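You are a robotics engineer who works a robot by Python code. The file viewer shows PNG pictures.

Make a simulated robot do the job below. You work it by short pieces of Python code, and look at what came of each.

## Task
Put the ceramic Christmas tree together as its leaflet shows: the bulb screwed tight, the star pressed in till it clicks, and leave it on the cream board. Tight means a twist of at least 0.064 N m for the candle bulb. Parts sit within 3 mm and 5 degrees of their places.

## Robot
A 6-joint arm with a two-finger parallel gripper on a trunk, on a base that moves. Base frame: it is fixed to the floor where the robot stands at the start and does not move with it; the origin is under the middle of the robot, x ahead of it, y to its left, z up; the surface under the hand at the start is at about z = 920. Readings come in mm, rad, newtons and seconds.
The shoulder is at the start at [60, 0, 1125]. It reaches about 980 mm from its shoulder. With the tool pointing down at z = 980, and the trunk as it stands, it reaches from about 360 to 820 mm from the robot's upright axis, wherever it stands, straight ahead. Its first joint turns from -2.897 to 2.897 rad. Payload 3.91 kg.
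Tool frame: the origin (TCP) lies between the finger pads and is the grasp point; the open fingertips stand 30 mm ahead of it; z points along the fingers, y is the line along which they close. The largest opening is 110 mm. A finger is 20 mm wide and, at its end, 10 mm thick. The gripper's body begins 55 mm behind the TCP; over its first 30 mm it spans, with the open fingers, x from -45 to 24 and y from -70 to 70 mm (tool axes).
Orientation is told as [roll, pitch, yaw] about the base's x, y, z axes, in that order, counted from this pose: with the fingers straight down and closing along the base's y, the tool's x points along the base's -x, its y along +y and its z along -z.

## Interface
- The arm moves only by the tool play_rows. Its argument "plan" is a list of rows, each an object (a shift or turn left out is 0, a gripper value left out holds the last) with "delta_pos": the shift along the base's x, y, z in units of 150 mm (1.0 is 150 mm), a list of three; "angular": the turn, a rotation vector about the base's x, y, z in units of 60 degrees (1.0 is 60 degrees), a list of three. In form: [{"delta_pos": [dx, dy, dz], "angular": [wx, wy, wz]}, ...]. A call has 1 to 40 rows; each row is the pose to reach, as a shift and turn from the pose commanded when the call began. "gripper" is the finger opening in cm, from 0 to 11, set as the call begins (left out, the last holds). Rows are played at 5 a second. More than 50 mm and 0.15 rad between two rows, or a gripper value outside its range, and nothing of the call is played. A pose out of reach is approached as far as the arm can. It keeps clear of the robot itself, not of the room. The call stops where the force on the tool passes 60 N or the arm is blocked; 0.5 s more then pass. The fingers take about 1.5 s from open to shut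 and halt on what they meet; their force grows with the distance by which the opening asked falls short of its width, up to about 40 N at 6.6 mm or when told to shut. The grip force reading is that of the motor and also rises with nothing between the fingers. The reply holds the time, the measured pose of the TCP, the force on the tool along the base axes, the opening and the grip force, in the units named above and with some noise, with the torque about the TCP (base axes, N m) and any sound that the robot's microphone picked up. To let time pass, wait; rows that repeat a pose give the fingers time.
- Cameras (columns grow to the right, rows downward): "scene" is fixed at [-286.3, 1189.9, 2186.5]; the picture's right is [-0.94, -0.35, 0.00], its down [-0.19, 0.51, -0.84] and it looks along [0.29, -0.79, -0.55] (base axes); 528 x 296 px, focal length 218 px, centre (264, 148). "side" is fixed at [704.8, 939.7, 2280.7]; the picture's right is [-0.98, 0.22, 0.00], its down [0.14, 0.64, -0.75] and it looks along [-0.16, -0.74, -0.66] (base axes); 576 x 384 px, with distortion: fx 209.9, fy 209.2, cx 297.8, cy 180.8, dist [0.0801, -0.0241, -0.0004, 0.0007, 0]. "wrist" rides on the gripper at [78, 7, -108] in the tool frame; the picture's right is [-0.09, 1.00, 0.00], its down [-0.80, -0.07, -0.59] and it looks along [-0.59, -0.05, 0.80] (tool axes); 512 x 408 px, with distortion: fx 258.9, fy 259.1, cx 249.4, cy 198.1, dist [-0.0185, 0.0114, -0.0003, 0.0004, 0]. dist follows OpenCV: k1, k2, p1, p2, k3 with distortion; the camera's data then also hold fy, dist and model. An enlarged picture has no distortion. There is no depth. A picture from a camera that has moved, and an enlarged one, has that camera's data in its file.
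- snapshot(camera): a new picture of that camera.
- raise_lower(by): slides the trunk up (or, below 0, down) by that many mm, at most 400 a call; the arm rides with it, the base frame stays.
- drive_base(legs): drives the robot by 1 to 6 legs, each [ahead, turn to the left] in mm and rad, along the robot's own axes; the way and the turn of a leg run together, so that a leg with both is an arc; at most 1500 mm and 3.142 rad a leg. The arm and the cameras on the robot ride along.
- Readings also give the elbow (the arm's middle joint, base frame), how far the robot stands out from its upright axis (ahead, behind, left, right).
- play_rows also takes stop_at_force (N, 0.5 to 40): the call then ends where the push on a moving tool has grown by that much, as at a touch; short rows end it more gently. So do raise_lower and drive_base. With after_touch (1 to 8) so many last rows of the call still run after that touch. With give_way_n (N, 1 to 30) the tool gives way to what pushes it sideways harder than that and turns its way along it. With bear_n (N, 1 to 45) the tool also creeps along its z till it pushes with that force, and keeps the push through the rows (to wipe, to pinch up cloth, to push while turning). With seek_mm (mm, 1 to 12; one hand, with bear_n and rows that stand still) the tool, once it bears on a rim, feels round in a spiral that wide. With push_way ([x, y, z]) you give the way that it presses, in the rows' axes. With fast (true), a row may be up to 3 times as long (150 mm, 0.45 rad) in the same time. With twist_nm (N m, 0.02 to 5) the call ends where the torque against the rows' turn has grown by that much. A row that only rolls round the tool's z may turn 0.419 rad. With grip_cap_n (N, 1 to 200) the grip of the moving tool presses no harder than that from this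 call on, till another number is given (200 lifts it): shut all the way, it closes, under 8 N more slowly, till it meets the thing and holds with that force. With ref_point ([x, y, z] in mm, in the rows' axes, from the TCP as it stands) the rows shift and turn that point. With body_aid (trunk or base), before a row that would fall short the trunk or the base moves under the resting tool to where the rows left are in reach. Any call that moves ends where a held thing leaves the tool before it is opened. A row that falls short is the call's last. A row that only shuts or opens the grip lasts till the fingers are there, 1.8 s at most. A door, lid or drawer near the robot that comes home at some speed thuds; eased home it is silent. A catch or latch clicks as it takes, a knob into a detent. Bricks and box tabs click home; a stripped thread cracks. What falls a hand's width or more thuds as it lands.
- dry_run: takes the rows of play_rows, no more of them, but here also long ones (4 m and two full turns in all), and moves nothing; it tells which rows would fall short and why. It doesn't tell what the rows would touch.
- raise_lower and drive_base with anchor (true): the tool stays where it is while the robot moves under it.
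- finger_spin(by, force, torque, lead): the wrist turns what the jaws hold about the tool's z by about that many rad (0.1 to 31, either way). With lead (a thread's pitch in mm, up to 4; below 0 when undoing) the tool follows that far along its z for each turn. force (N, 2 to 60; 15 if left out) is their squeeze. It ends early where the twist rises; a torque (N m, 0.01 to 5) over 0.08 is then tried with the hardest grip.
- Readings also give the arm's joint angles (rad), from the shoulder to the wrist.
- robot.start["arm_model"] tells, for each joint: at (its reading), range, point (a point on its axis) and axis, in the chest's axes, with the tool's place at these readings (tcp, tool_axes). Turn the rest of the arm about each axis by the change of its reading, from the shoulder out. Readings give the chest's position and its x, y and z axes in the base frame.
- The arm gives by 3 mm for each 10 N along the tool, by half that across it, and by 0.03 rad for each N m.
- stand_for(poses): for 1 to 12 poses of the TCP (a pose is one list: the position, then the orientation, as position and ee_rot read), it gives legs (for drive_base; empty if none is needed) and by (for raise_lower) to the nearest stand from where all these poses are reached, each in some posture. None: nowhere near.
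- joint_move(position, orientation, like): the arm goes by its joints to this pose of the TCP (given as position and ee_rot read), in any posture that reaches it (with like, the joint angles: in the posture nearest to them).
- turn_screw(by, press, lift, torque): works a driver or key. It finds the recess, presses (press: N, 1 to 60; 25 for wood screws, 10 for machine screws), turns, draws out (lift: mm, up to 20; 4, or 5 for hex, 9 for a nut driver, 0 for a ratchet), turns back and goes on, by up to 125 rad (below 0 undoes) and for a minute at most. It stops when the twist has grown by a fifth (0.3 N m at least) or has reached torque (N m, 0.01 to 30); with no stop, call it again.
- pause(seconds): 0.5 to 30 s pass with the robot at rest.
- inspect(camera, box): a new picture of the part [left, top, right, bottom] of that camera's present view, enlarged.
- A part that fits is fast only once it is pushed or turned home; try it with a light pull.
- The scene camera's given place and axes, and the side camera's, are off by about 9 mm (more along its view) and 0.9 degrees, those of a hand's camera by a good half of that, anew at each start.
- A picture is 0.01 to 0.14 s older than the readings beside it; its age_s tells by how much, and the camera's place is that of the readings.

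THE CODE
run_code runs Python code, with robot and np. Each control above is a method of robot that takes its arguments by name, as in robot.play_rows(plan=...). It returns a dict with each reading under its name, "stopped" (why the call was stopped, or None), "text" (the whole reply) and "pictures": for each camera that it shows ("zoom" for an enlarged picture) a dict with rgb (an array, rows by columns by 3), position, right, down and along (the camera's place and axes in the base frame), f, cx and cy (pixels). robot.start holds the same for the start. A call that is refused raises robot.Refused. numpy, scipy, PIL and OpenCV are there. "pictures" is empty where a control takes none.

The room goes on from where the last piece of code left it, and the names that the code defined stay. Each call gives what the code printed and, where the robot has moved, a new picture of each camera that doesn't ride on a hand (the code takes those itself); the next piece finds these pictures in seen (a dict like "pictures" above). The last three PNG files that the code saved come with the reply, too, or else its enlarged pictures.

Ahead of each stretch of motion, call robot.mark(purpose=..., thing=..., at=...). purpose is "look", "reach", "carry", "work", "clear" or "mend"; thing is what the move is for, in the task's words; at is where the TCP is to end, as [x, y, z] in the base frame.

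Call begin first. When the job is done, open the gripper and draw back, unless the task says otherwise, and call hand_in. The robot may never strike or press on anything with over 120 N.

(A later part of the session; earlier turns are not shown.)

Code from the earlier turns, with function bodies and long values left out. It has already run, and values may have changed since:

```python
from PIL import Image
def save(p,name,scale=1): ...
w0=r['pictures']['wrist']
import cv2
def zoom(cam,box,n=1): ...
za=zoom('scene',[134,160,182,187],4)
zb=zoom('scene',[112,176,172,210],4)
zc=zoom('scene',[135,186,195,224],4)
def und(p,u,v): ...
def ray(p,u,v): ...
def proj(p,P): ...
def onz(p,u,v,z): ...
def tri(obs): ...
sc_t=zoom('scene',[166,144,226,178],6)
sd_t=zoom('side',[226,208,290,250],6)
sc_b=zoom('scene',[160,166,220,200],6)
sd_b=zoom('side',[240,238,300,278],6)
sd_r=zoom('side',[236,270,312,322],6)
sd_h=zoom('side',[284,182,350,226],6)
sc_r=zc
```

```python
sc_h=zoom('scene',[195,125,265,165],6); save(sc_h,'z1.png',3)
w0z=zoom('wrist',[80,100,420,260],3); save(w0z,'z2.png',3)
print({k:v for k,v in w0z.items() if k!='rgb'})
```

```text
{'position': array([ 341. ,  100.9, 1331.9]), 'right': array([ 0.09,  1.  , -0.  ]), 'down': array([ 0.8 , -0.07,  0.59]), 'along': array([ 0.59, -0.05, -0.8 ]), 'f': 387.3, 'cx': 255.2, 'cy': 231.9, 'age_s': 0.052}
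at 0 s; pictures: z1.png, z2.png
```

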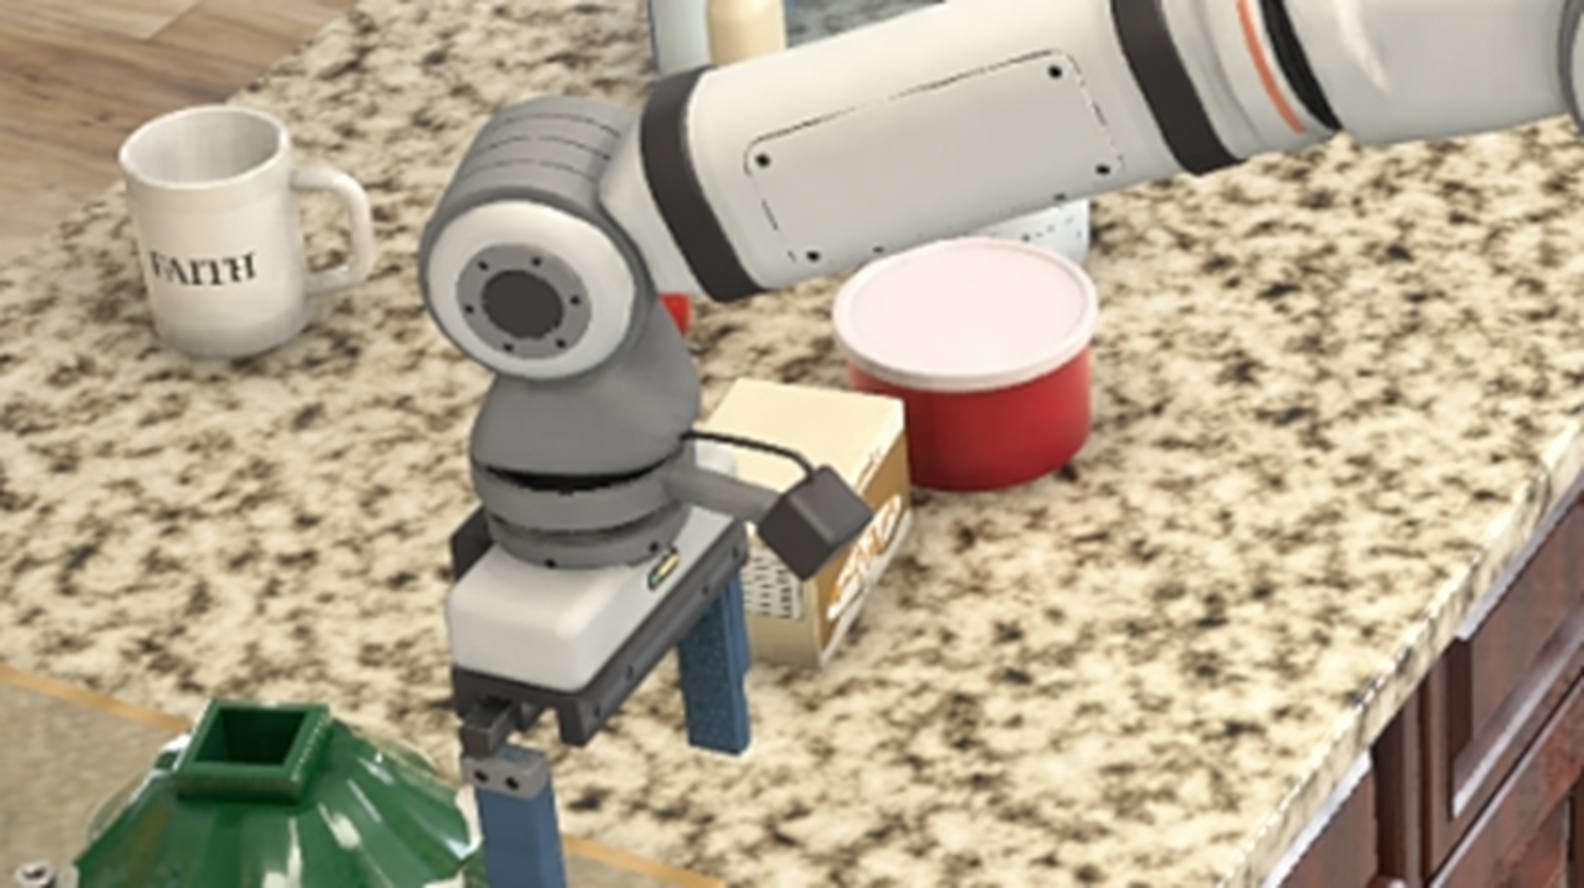

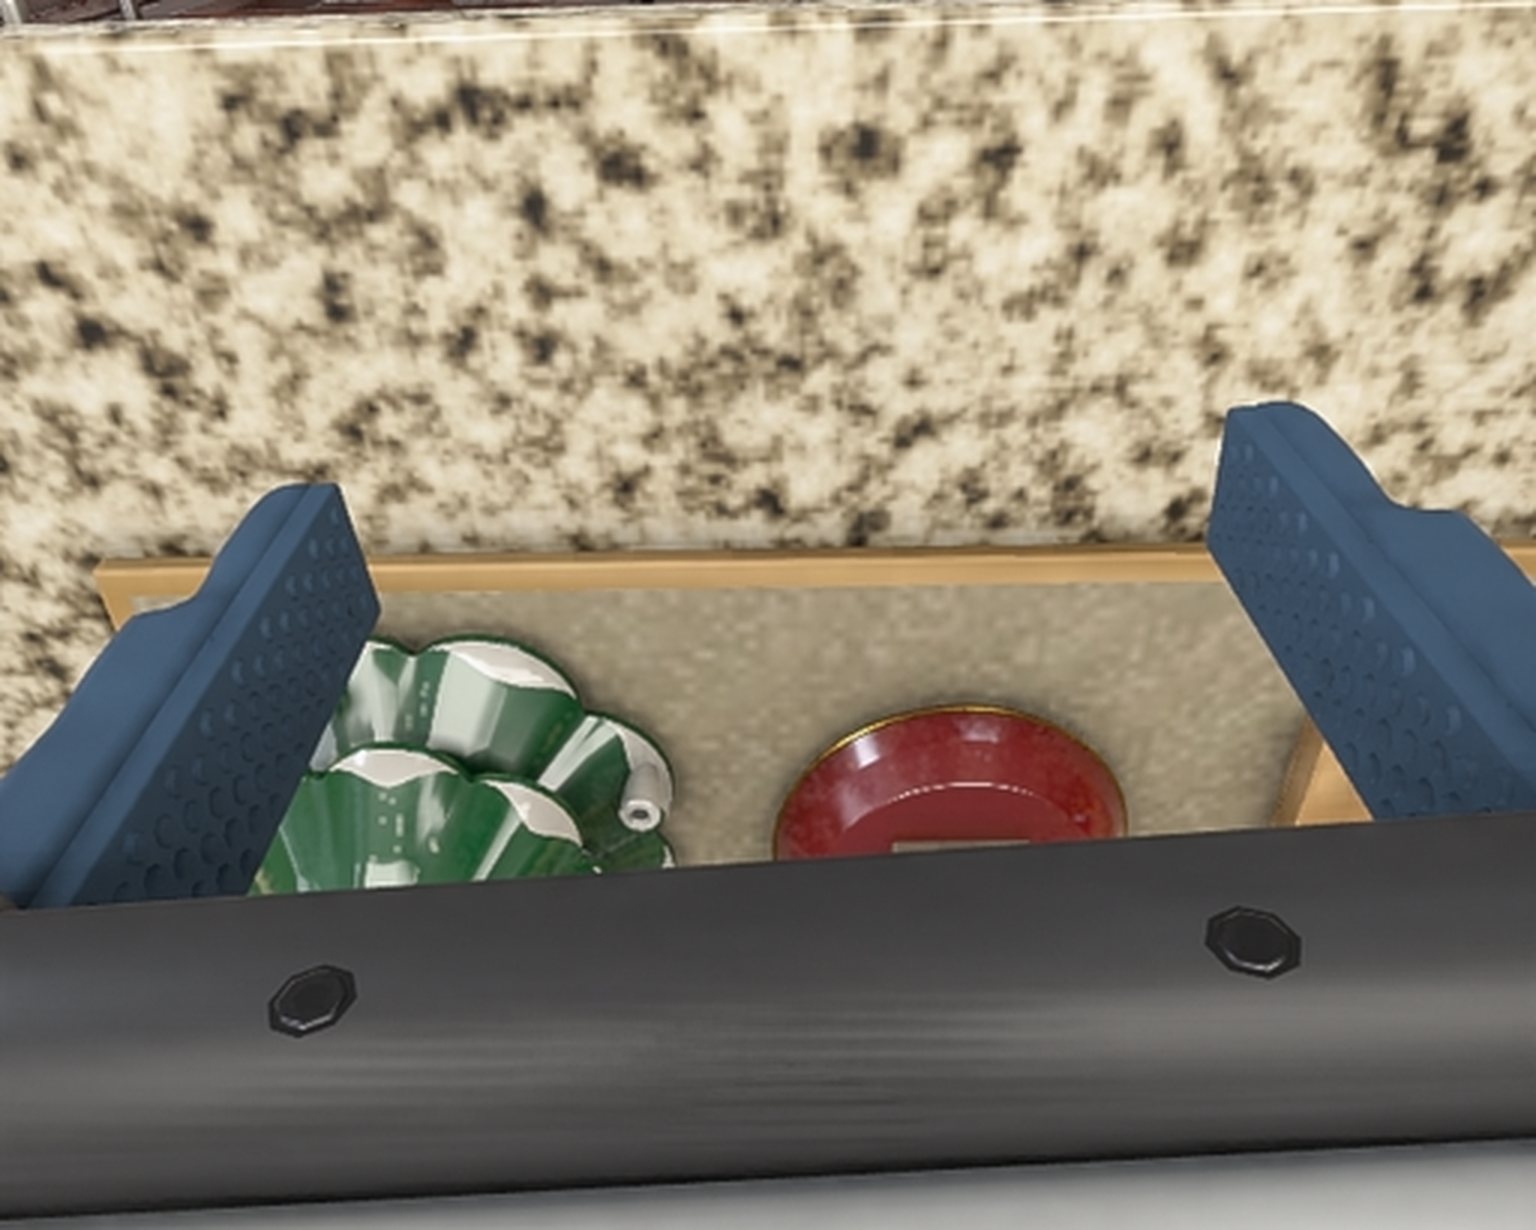

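```python
from scipy.spatial.transform import Rotation as Rot
from scipy.optimize import least_squares
R0=np.array([[-1,0,0],[0,1,0],[0,0,-1.]])
def toolR(rpy): return Rot.from_euler('xyz',rpy).as_matrix()@R0
OBS=[]; KNOWN={}
def ob(cam,p,scale,d,sig=1.0):
    for k,(u,v) in d.items(): OBS.append((cam,p,k,(u+.5)/scale-.5,(v+.5)/scale-.5,sig))
ob('scene',sc_t,3,dict(Utop=(458,214),UA=(317,433),UB=(473,537),UC=(703,408),LA=(790,531),LB=(989,736),c1=(997,328),c2=(1135,332),c3=(1097,420),c4=(955,412),fs1=(1314,415),fs2=(1350,424)))
ob('side',sd_t,2.5,dict(Utop=(233,366),UA=(100,638),UB=(380,664),UC=(465,429),LA=(690,509),LB=(1090,609),LC=(1238,279),LD=(860,189),c1=(853,228),c2=(990,177),c3=(1046,276),c4=(910,333),bd1=(1325,157)))
ob('scene',sc_b,3,dict(sock=(724,315),p1=(724,277),p2=(872,328),p3=(750,450),p4=(596,399)))
ob('side',sd_b,2.5,dict(sock=(670,305),p1=(566,264),p2=(775,236),p3=(788,425),p4=(575,455)))
ob('scene',sc_r,2.5,dict(t1=(716,109),t2=(1008,222),t3=(598,630),t4=(286,492),t3b=(610,662),bulb=(452,311)))
ob('side',sd_r,2.5,dict(t1=(405,153),t2=(857,85),t3=(922,775),t4=(412,862),t3b=(922,797),bulb=(486,552)))
ob('side',sd_h,2.5,dict(fs1=(670,783),fs2=(708,777),ftip=(668,934),hub=(720,296),s1=(948,51)))
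ob('scene',sc_h,3,dict(hub=(522,303),s1=(763,160),ftR=(715,750)))
ob('scene',sc_t,3,dict(ftip=(1382,636)))
ob('wrist',w0z,3,dict(LB=(640,814),bd1=(93,572)),1.5)
ob('wrist',w0z,3,dict(f1=(336,484),f2=(381,608),f3=(1228,408),f4=(1208,545)),2)
T0=np.array(robot.start['position']); 
def tp(x,y,z): return T0+toolR(robot.start['ee_rot'])@np.array([x,y,z])
KNOWN=dict(f1=(tp(10,-55.2,30),.7),f2=(tp(-10,-55.2,30),.7),f3=(tp(10,55.2,30),.7),f4=(tp(-10,55.2,30),.7),ftip=(tp(0,63,30),1.5),ftR=(tp(0,-55.2,30),1.5))
CORR={c:np.zeros(6) for c in('scene','side','wrist')}
def cor(cam,p,c=None):
    c=CORR[cam] if c is None else c
    M=np.stack([p['right'],p['down'],p['along']],1).astype(float)
    U,_,Vt=np.linalg.svd(M); M=U@Vt
    M2=M@Rot.from_rotvec(c[3:]).as_matrix()
    q={k:v for k,v in p.items()}; q['position']=np.array(p['position'])+M@c[:3]; q['right'],q['down'],q['along']=M2.T
    return q
PTS={}
def BA(extra=None,verbose=True):
    names=sorted({o[2] for o in OBS}); names=[n for n in names if n in KNOWN or len({id(o[1]) for o in OBS if o[2]==n})>1]
    for n in names:
        if n not in PTS: PTS[n]=KNOWN[n][0].copy() if n in KNOWN else tri([(cor(o[0],o[1]),o[3],o[4]) for o in OBS if o[2]==n])[0]
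    ix={n:18+3*i for i,n in enumerate(names)}; cams=['scene','side','wrist']
    obs=[o for o in OBS if o[2] in ix]
    def res(x):
        out=[];cache={}
        for cam,p,k,u,v,s in obs:
            if id(p) not in cache: i=cams.index(cam); cache[id(p)]=cor(cam,p,x[6*i:6*i+6])
            out+=list((proj(cache[id(p)],x[ix[k]:ix[k]+3])-[u,v])/s)
        for i,cam in enumerate(cams):
            f=.55 if cam=='wrist' else 1
            out+=list(x[6*i:6*i+3]/(6*f))+list(x[6*i+3:6*i+6]/(0.01*f))
        for n,(P,s) in KNOWN.items():
            if n in ix: out+=list((x[ix[n]:ix[n]+3]-P)/s)
        if extra: out+=list(extra({n:x[ix[n]:ix[n]+3] for n in names}))
        return np.array(out)
    x0=np.concatenate([CORR[c] for c in cams]+[PTS[n] for n in names])
    S=least_squares(res,x0,x_scale='jac',loss='soft_l1',f_scale=2)
    for i,c in enumerate(cams): CORR[c]=S.x[6*i:6*i+6]
    for n in names: PTS[n]=S.x[ix[n]:ix[n]+3]
    if verbose:
        for c in cams: print(c,CORR[c][:3],np.degrees(CORR[c][3:]))
        r=S.fun
        for n in names: print(n,PTS[n],[round(float(np.hypot(r[2*j],r[2*j+1])),1) for j,o in enumerate(obs) if o[2]==n])
def extra(P):
    o=[]
    for g in (['t1','t2','t3','t4'],['p1','p2','p3','p4'],['c1','c2','c3','c4'],['UA','UB','UC'],['LA','LB']):
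        z=np.array([P[n][2] for n in g]); o+=list((z-z.mean())/0.4)
    o.append(((P['fs1'][0]+P['fs2'][0])/2-T0[0])/.7)
    return o
BA(extra)
```

```text
scene [ 2.95 -0.51  6.89] [-1.02  0.64  0.14]
side [ 1.08  2.3  -6.72] [0.18 0.22 0.39]
wrist [-0.35  3.08  8.25] [-0.31 -0.02  0.05]
LA [795.89 -51.83 968.95] [0.3, 0.3]
LB [672.26  17.31 968.98] [0.3, 0.3, 0.8]
UA [986.82 -46.39 965.53] [0.3, 0.1]
UB [898.64 -15.91 965.56] [0.1, 0.1]
UC [ 867.76 -104.14  965.56] [0.3, 0.2]
Utop [ 927.83  -75.16 1054.1 ] [0.3, 0.2]
bd1 [ 559.66 -187.39  927.38] [0.1, 0.2]
bulb [801.66 440.42 994.41] [0.5, 0.4]
c1 [ 729.39  -96.17 1042.17] [0.6, 0.4]
c2 [ 682.88 -108.12 1042.27] [0.8, 0.4]
c3 [ 669.83  -62.38 1042.18] [0.2, 0.2]
c4 [ 715.91  -49.48 1042.2 ] [0.5, 0.4]
f1 [ 409.36   39.89 1192.79] [0.6]
f2 [ 428.92   39.93 1192.54] [0.5]
f3 [ 409.38  150.64 1192.7 ] [0.3]
f4 [ 429.02  150.76 1192.56] [0.5]
fs1 [ 424.72  166.55 1271.58] [0.0, 0.0]
fs2 [ 413.75  166.91 1271.66] [0.0, 0.0]
ftR [ 418.76   39.68 1192.81] [0.3]
ftip [ 419.01  158.84 1192.04] [0.2, 0.1]
hub [ 409.23  132.91 1427.34] [0.0, 0.0]
p1 [760.82 118.31 976.55] [0.0, 0.0]
p2 [701.75 122.94 976.65] [0.9, 0.6]
p3 [705.59 182.07 976.53] [0.4, 0.3]
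p4 [764.33 178.18 976.5 ] [0.7, 0.4]
s1 [ 340.23  103.05 1473.91] [0.1, 0.2]
sock [732.97 150.28 996.33] [0.2, 0.1]
t1 [818.44 295.03 952.77] [0.7, 0.5]
t2 [670.25 306.09 952.88] [0.4, 0.3]
t3 [685.54 514.03 952.88] [0.3, 0.2]
t3b [686.17 514.09 935.42] [0.1, 0.0]
t4 [833.87 503.3  952.83] [0.2, 0.1]
at 0 s; pictures: none, as the robot has not moved
```

```python
sd_g=zoom('side',[280,215,400,300],2); save(sd_g,'z1.png',2.5)
sc_g=zoom('scene',[190,180,330,296],2); save(sc_g,'z2.png',3)
# leaflet: FROM ABOVE cell corners in za (scale 2.5)
src=np.float32([[621,403],[936,141],[1104,355],[805,629]])/2.5
cs=cor('scene',za)
H=cv2.getPerspectiveTransform(src,np.float32([[100,100],[1000,100],[1000,700],[100,700]]))
Image.fromarray(cv2.warpPerspective(za['rgb'],H,(1100,800),flags=cv2.INTER_CUBIC)).save('z3.png')
poses=[[801.7,440.4,1000,0,0,0],[928,-75,1075,0,0,0],[928,-75,1250,0,0,0],[733,150,1300,0,0,0],[699,-79,1060,0,0,0],[690,490,990,0,0,0]]
print(robot.stand_for(poses=poses))
```

```text
{'stopped': None, 'text': 'legs: None\nby: None', 'legs': None, 'by': None, 'pictures': {}}
at 0 s; pictures: scene, side, z1.png, z2.png, z3.png
```

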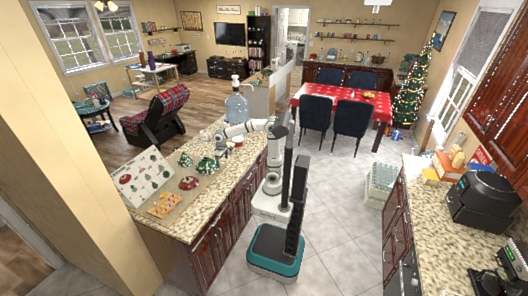

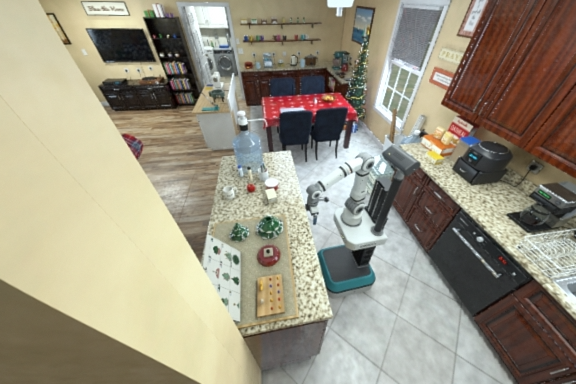

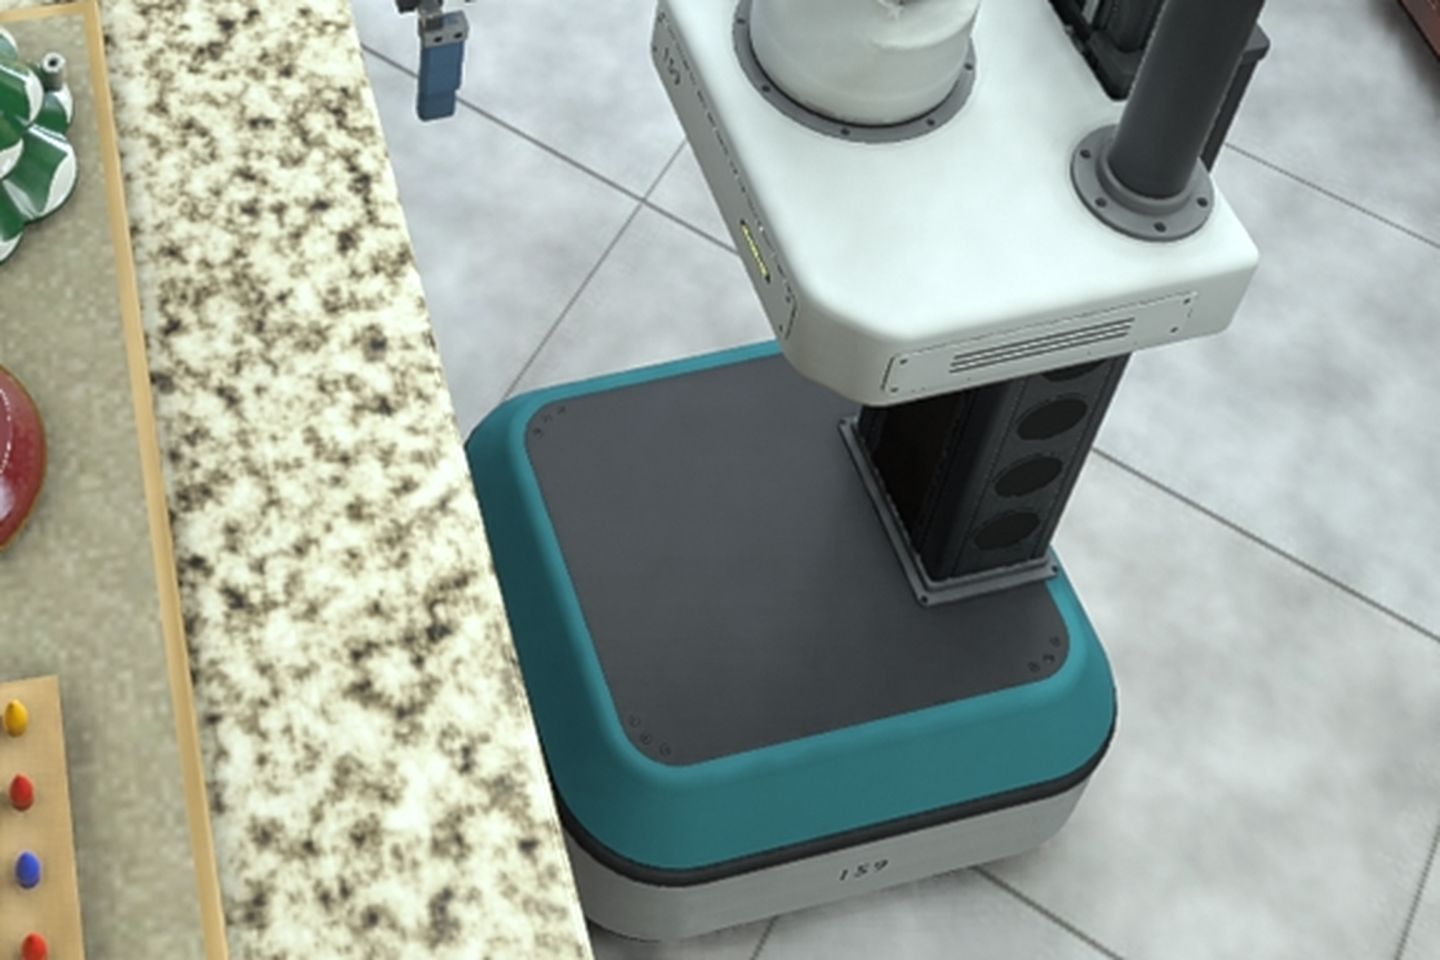

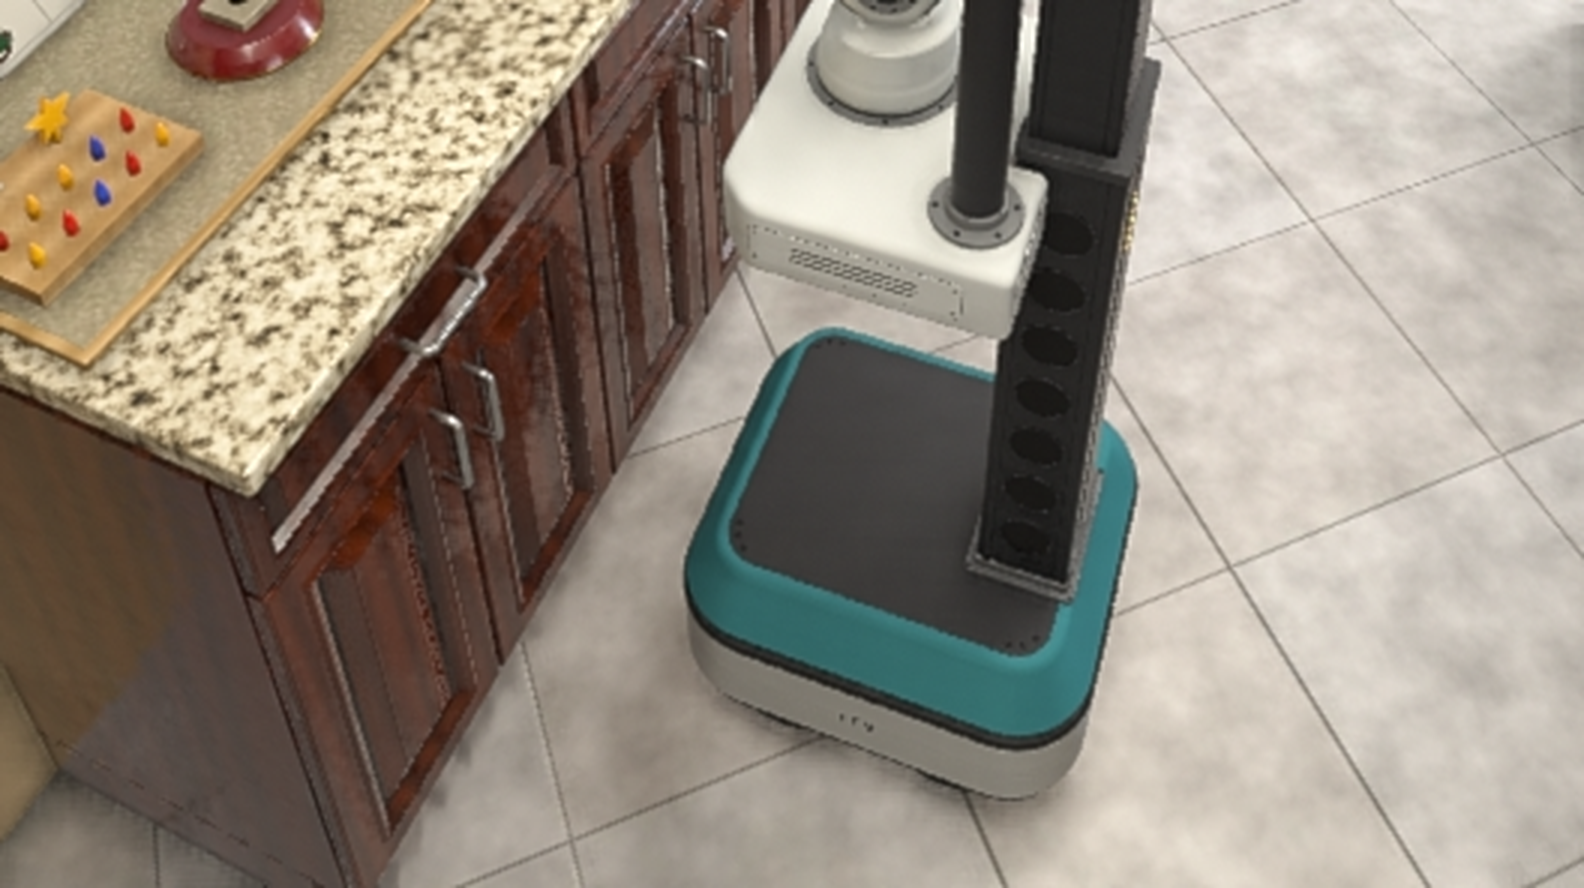

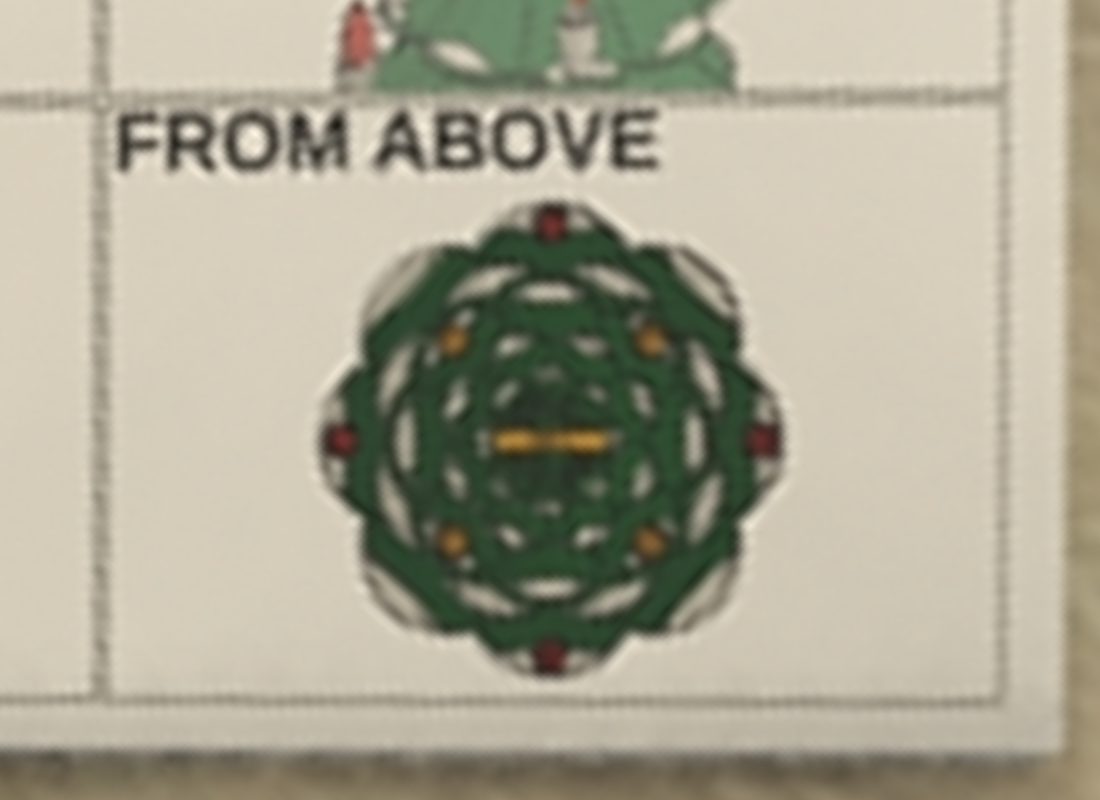

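```python
def px(u,v,s): return (u+.5)/s-.5,(v+.5)/s-.5
c1=cor('side',sd_g); c2=cor('scene',sc_g)
for uv in [(355,5),(465,440),(590,950)]: print('edge',onz(c1,*px(*uv,2.5),920))
for uv in [(250,470),(620,5)]: print('edge',onz(c2,*px(*uv,3),920))
for z in (0,50,100):
    print(z,[onz(c2,*px(*uv,3),z) for uv in [(618,470),(502,665),(392,860),(735,262)]])
cw=cor('wrist',w0)
for uv in [(130,72),(760,45),(480,55),(200,55)]:
    print('wr',[onz(cw,*px(*uv,2),z) for z in (830,700,100,0)])
for ps in ([[801.7,440.4,1000,0,0,0]],[[928,-75,1075,0,0,0]],[[928,-75,1250,0,0,0]],[[801.7,440.4,1000,0,0,0],[928,-75,1075,0,0,0]],[[733,150,1300,0,0,0]]):
    print(robot.stand_for(poses=ps)['text'])
```

```text
edge [ 377.32 -148.17  920.  ]
edge [399.58 201.05 920.  ]
edge [420.51 497.22 920.  ]
edge [426.83 579.55 920.  ]
edge [381.98 -33.57 920.  ]
0 [array([452.67, -38.41,   0.  ]), array([474.46, 262.06,   0.  ]), array([485.8 , 507.57,   0.  ]), array([ 433.88, -434.37,    0.  ])]
50 [array([435.73, -10.43,  50.  ]), array([457.03, 283.15,  50.  ]), array([468.1 , 523.04,  50.  ]), array([ 417.37, -397.32,   50.  ])]
100 [array([418.79,  17.55, 100.  ]), array([439.59, 304.25, 100.  ]), array([450.4 , 538.51, 100.  ]), array([ 400.86, -360.28,  100.  ])]
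wr [array([ 360.  , -205.53,  830.  ]), array([ 363.06, -285.4 ,  700.  ]), array([ 377.17, -654.06,  100.  ]), array([ 379.52, -715.5 ,    0.  ])]
wr [array([387.73, 305.33, 830.  ]), array([398.04, 359.06, 700.  ]), array([445.61, 607.02, 100.  ]), array([453.54, 648.35,   0.  ])]
wr [array([374.56,  81.88, 830.  ]), array([381.42,  77.16, 700.  ]), array([413.09,  55.41, 100.  ]), array([418.37,  51.78,   0.  ])]
wr [array([ 353.91, -143.21,  830.  ]), array([ 355.38, -206.79,  700.  ]), array([ 362.14, -500.23,  100.  ]), array([ 363.26, -549.14,    0.  ])]
legs: [[0.0, 1.293], [546.0, 0.0], [0.0, -1.293]]
by: 0.0
legs: None
by: None
legs: None
by: None
legs: None
by: None
legs: [[0.0, 0.785], [106.1, 0.0], [0.0, -0.785]]
by: 0.0
at 0 s; pictures: scene, side
```

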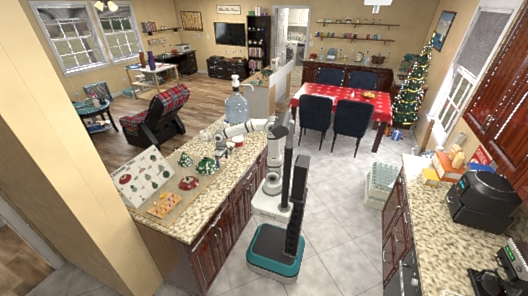

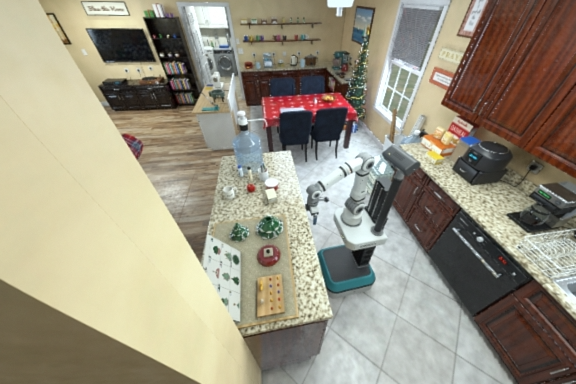

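```python
ob('scene',sc_r,2.5,dict(R1=(808,160),A1=(896,195),B1=(731,231),R2=(822,268),A2=(651,304),B2=(743,343),A3=(568,380),R3=(662,422),R4=(482,460),A4=(576,502),st=(602,129)))
ob('side',sd_r,2.5,dict(R1=(647,152),A1=(785,131),B1=(654,277),R2=(795,256),A2=(660,408),B2=(806,385),A3=(668,545),R3=(816,523),R4=(677,694),A4=(828,664),st=(471,260)))
BA(extra,False)
for n in ['R1','R2','R3','R4','A1','A2','A3','A4','B1','B2','st','bulb']: print(n,PTS[n])
cs=cor('side',sd_r)
def width(c,u0,u1,v,s,z): return np.linalg.norm(onz(c,*px(u0,v,s),z)-onz(c,*px(u1,v,s),z))
print('light w',width(cs,641,686,435,2.5,963),'bulb w',width(cs,454,528,588,2.5,970),'star t',width(cs,464,490,225,2.5,990))
cb=cor('side',sd_b); print('sock',width(cb,629,711,305,2.5,996),width(cb,649,691,305,2.5,996))
ct=cor('side',sd_t); print('neck',width(ct,197,270,366,2.5,1054),width(ct,221,247,366,2.5,1054),'holder',width(ct,1064,1116,609,2.5,969),width(ct,1079,1101,609,2.5,969))
def rows_to(P0,Ra,P1,Rb,n=1):
    w=Rot.from_matrix(Rb@Ra.T).as_rotvec()
    return [dict(delta_pos=list((np.array(P1)-P0)*(i/n)/150),angular=list(w*(i/n)/(np.pi/3))) for i in range(1,n+1)]
def rel(P,b): 
    c,s=np.cos(-b[2]),np.sin(-b[2]); d=np.array(P[:2])-b[:2]; return [c*d[0]-s*d[1],s*d[0]+c*d[1],P[2]]
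for b in ([122,0,-0.0],[128,64,-0.067]):
  for P in ([801.7,440.4,995],[801.7,440.4,1060],[928,-75,1072],[928,-75,1110]):
    print(b,P,robot.dry_run(plan=rows_to(T0,R0,rel(P,np.array(b)),R0))['text'])
```

```text
R1 [740.23 326.09 981.27]
R2 [698.82 369.48 981.55]
R3 [704.8  448.9  981.14]
R4 [751.68 486.17 982.48]
A1 [695.91 330.09 982.5 ]
A2 [746.31 405.66 981.73]
A3 [749.02 445.56 982.38]
A4 [707.51 488.7  982.39]
B1 [743.07 366.01 981.59]
B2 [701.56 409.32 982.12]
st [ 796.45  362.13 1012.87]
bulb [801.6  440.33 994.07]
light w 13.962417377437035 bulb w 22.238937415567932 star t 8.210333174910408
sock 22.94658764956581 11.753130254953316
neck 23.29299397690335 8.296129286244456 holder 16.91372777175985 7.155807901818769
[122, 0, -0.0] [801.7, 440.4, 995] every row is in reach
[122, 0, -0.0] [801.7, 440.4, 1060] every row is in reach
[122, 0, -0.0] [928, -75, 1072] every row is in reach
[122, 0, -0.0] [928, -75, 1110] every row is in reach
[128, 64, -0.067] [801.7, 440.4, 995] every row is in reach
[128, 64, -0.067] [801.7, 440.4, 1060] every row is in reach
[128, 64, -0.067] [928, -75, 1072] every row is in reach
[128, 64, -0.067] [928, -75, 1110] every row is in reach
at 0 s; pictures: scene, side
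```

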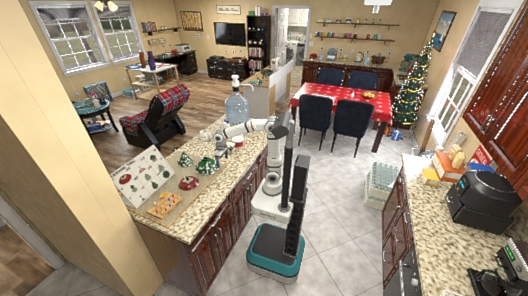

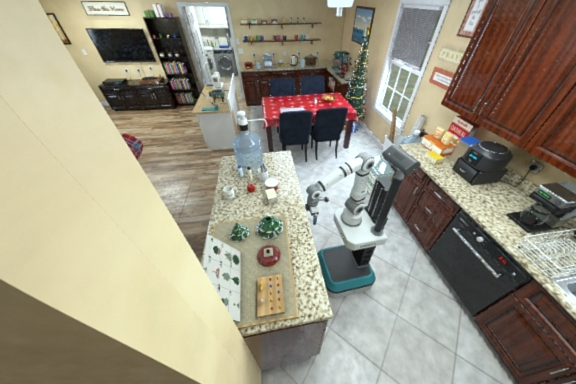

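```python
robot.mark(purpose='reach',thing='candle bulb',at=[552,110,1222])
r=robot.drive_base(legs=[[0,0.7],[137,-0.765]])
print(r['text'])
w1=zoom('wrist',[60,0,460,250],2); save(w1,'z1.png',3)
```

```text
time: 4.9
position: [551.4, 122.5, 1223.4]
ee_rot: [-0.003, 0.001, -0.06]
wrist_force: [0.5, 0.0, -0.9]
torque: [-0.01, -0.02, 0.01]
width: 110.4
grip_force: 0.0
joint angles: [-0.26, -0.063, 0.0, 2.004, -0.002, 1.203, 0.26]
elbow: [201.3, 51.1, 1527.3]
trunk travel left (down, up): [-550.0, 60.0]
robot x, y, heading: [131.7, 55.5, -0.063]
stands out: [467.0, 260.0, 263.0, 263.0]
chest position: [128.8, 53.4, 1126.2]
chest axes: [[0.9981, -0.0611, 0.0], [0.0611, 0.9981, -0.0003], [0.0001, 0.0003, 1.0]]
at 5 s; pictures: scene, side, z1.png
```

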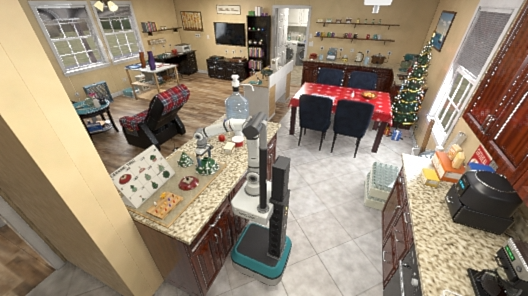

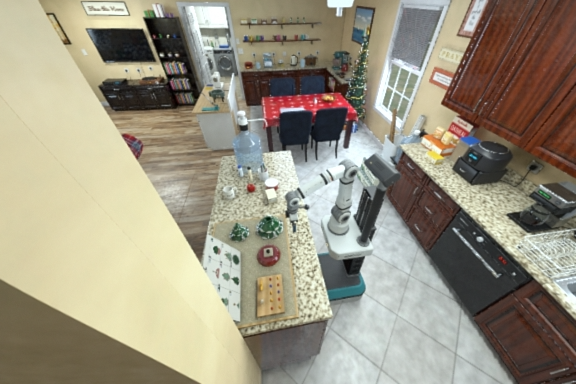

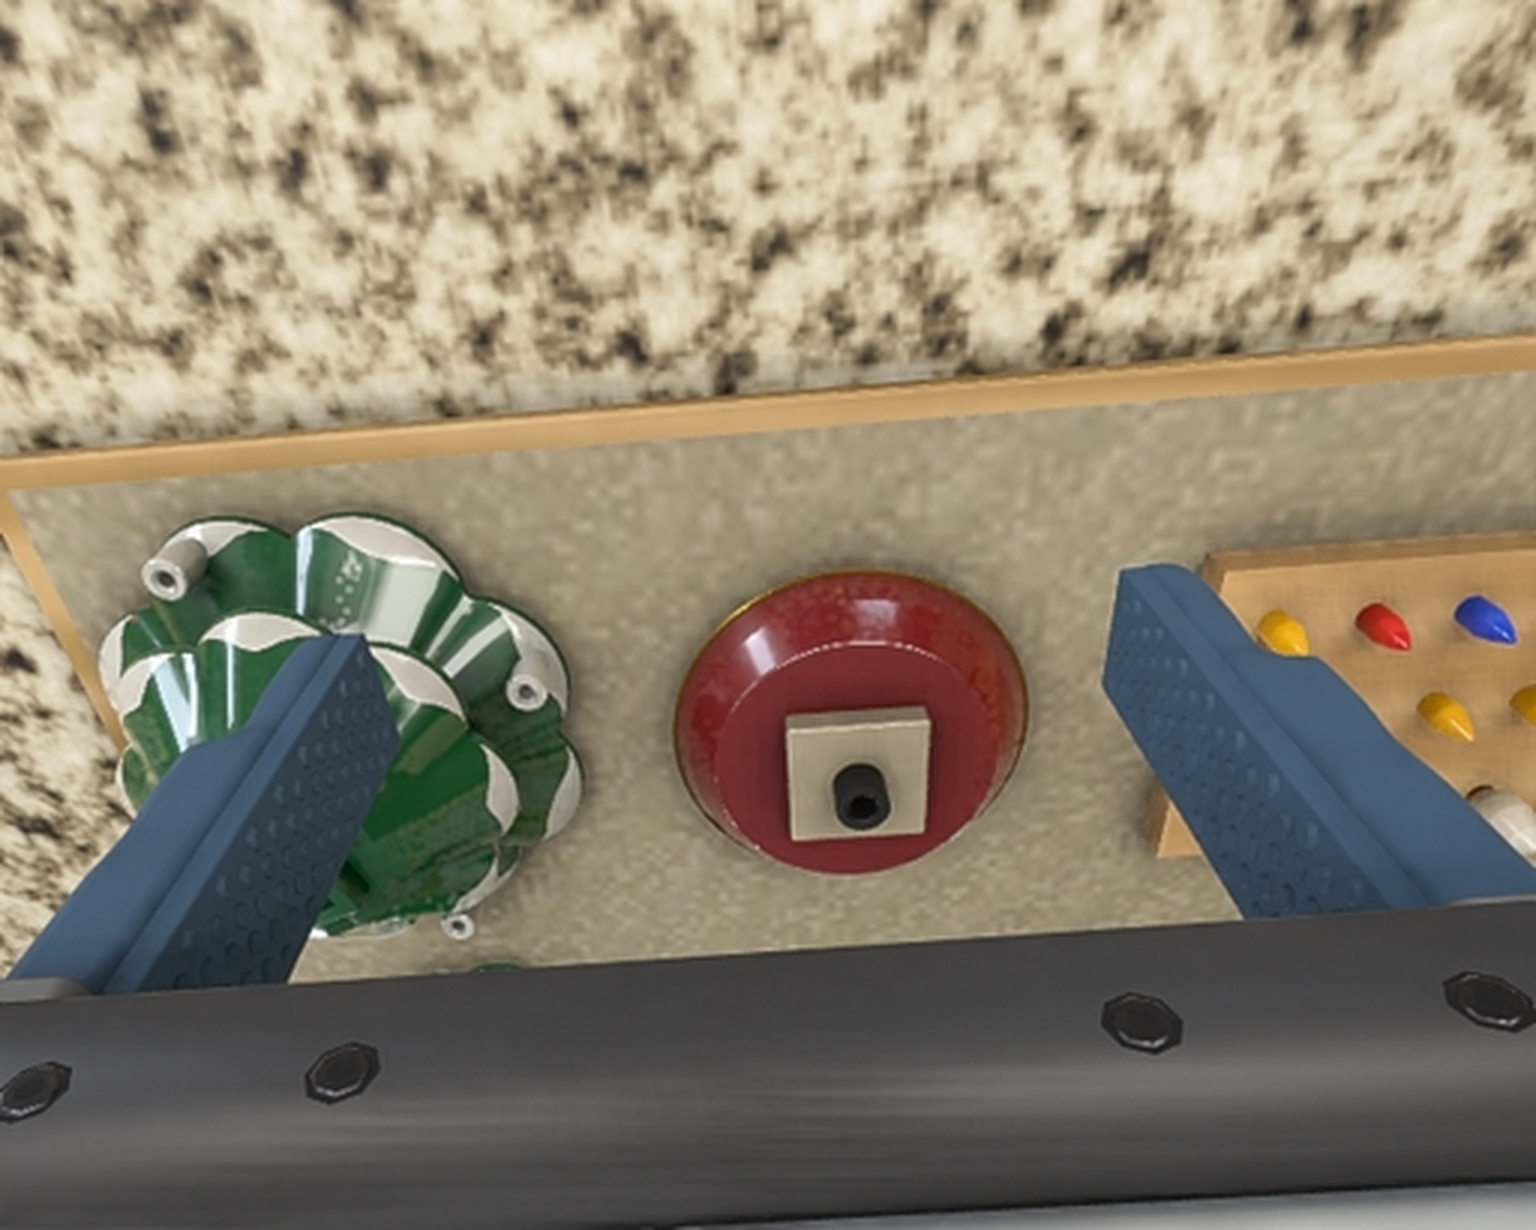

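```python
S1=r
w1b=zoom('wrist',[235,135,345,225],3); save(w1b,'z1.png',2.5)
sd_h1=zoom('side',[262,190,328,234],4); save(sd_h1,'z2.png',2.5)
sc_h1=zoom('scene',[170,122,250,167],4); save(sc_h1,'z3.png',3)
for n in ['LA','LB','sock','p1','p2','p3','p4','A1','R2','B2','A2','t1','t2']:
    print(n,(proj(cor('wrist',w1),PTS[n])+.5)*3-.5,(proj(cor('wrist',w1b),PTS[n])+.5)*2.5-.5)
```

```text
LA [455.67 927.42] [-634.79 1054.71]
LB [522.49 693.83] [-435.65  358.62]
sock [860.12 810.79] [570.47 707.16]
p1 [789.27 842.  ] [359.34 800.16]
p2 [784.17 731.06] [344.15 469.55]
p3 [927.19 720.55] [770.34 438.24]
p4 [922.56 832.45] [756.54 771.68]
A1 [1311.71  659.23] [1916.22  255.5 ]
R2 [1414.83  651.16] [2223.51  231.44]
B2 [1522.46  644.28] [2544.23  210.95]
A2 [1477.14  741.82] [2409.18  501.63]
t1 [1158.22  860.73] [1458.83  855.96]
t2 [1226.42  575.08] [1662.04    4.74]
at 5 s; pictures: z1.png, z2.png, z3.png
```

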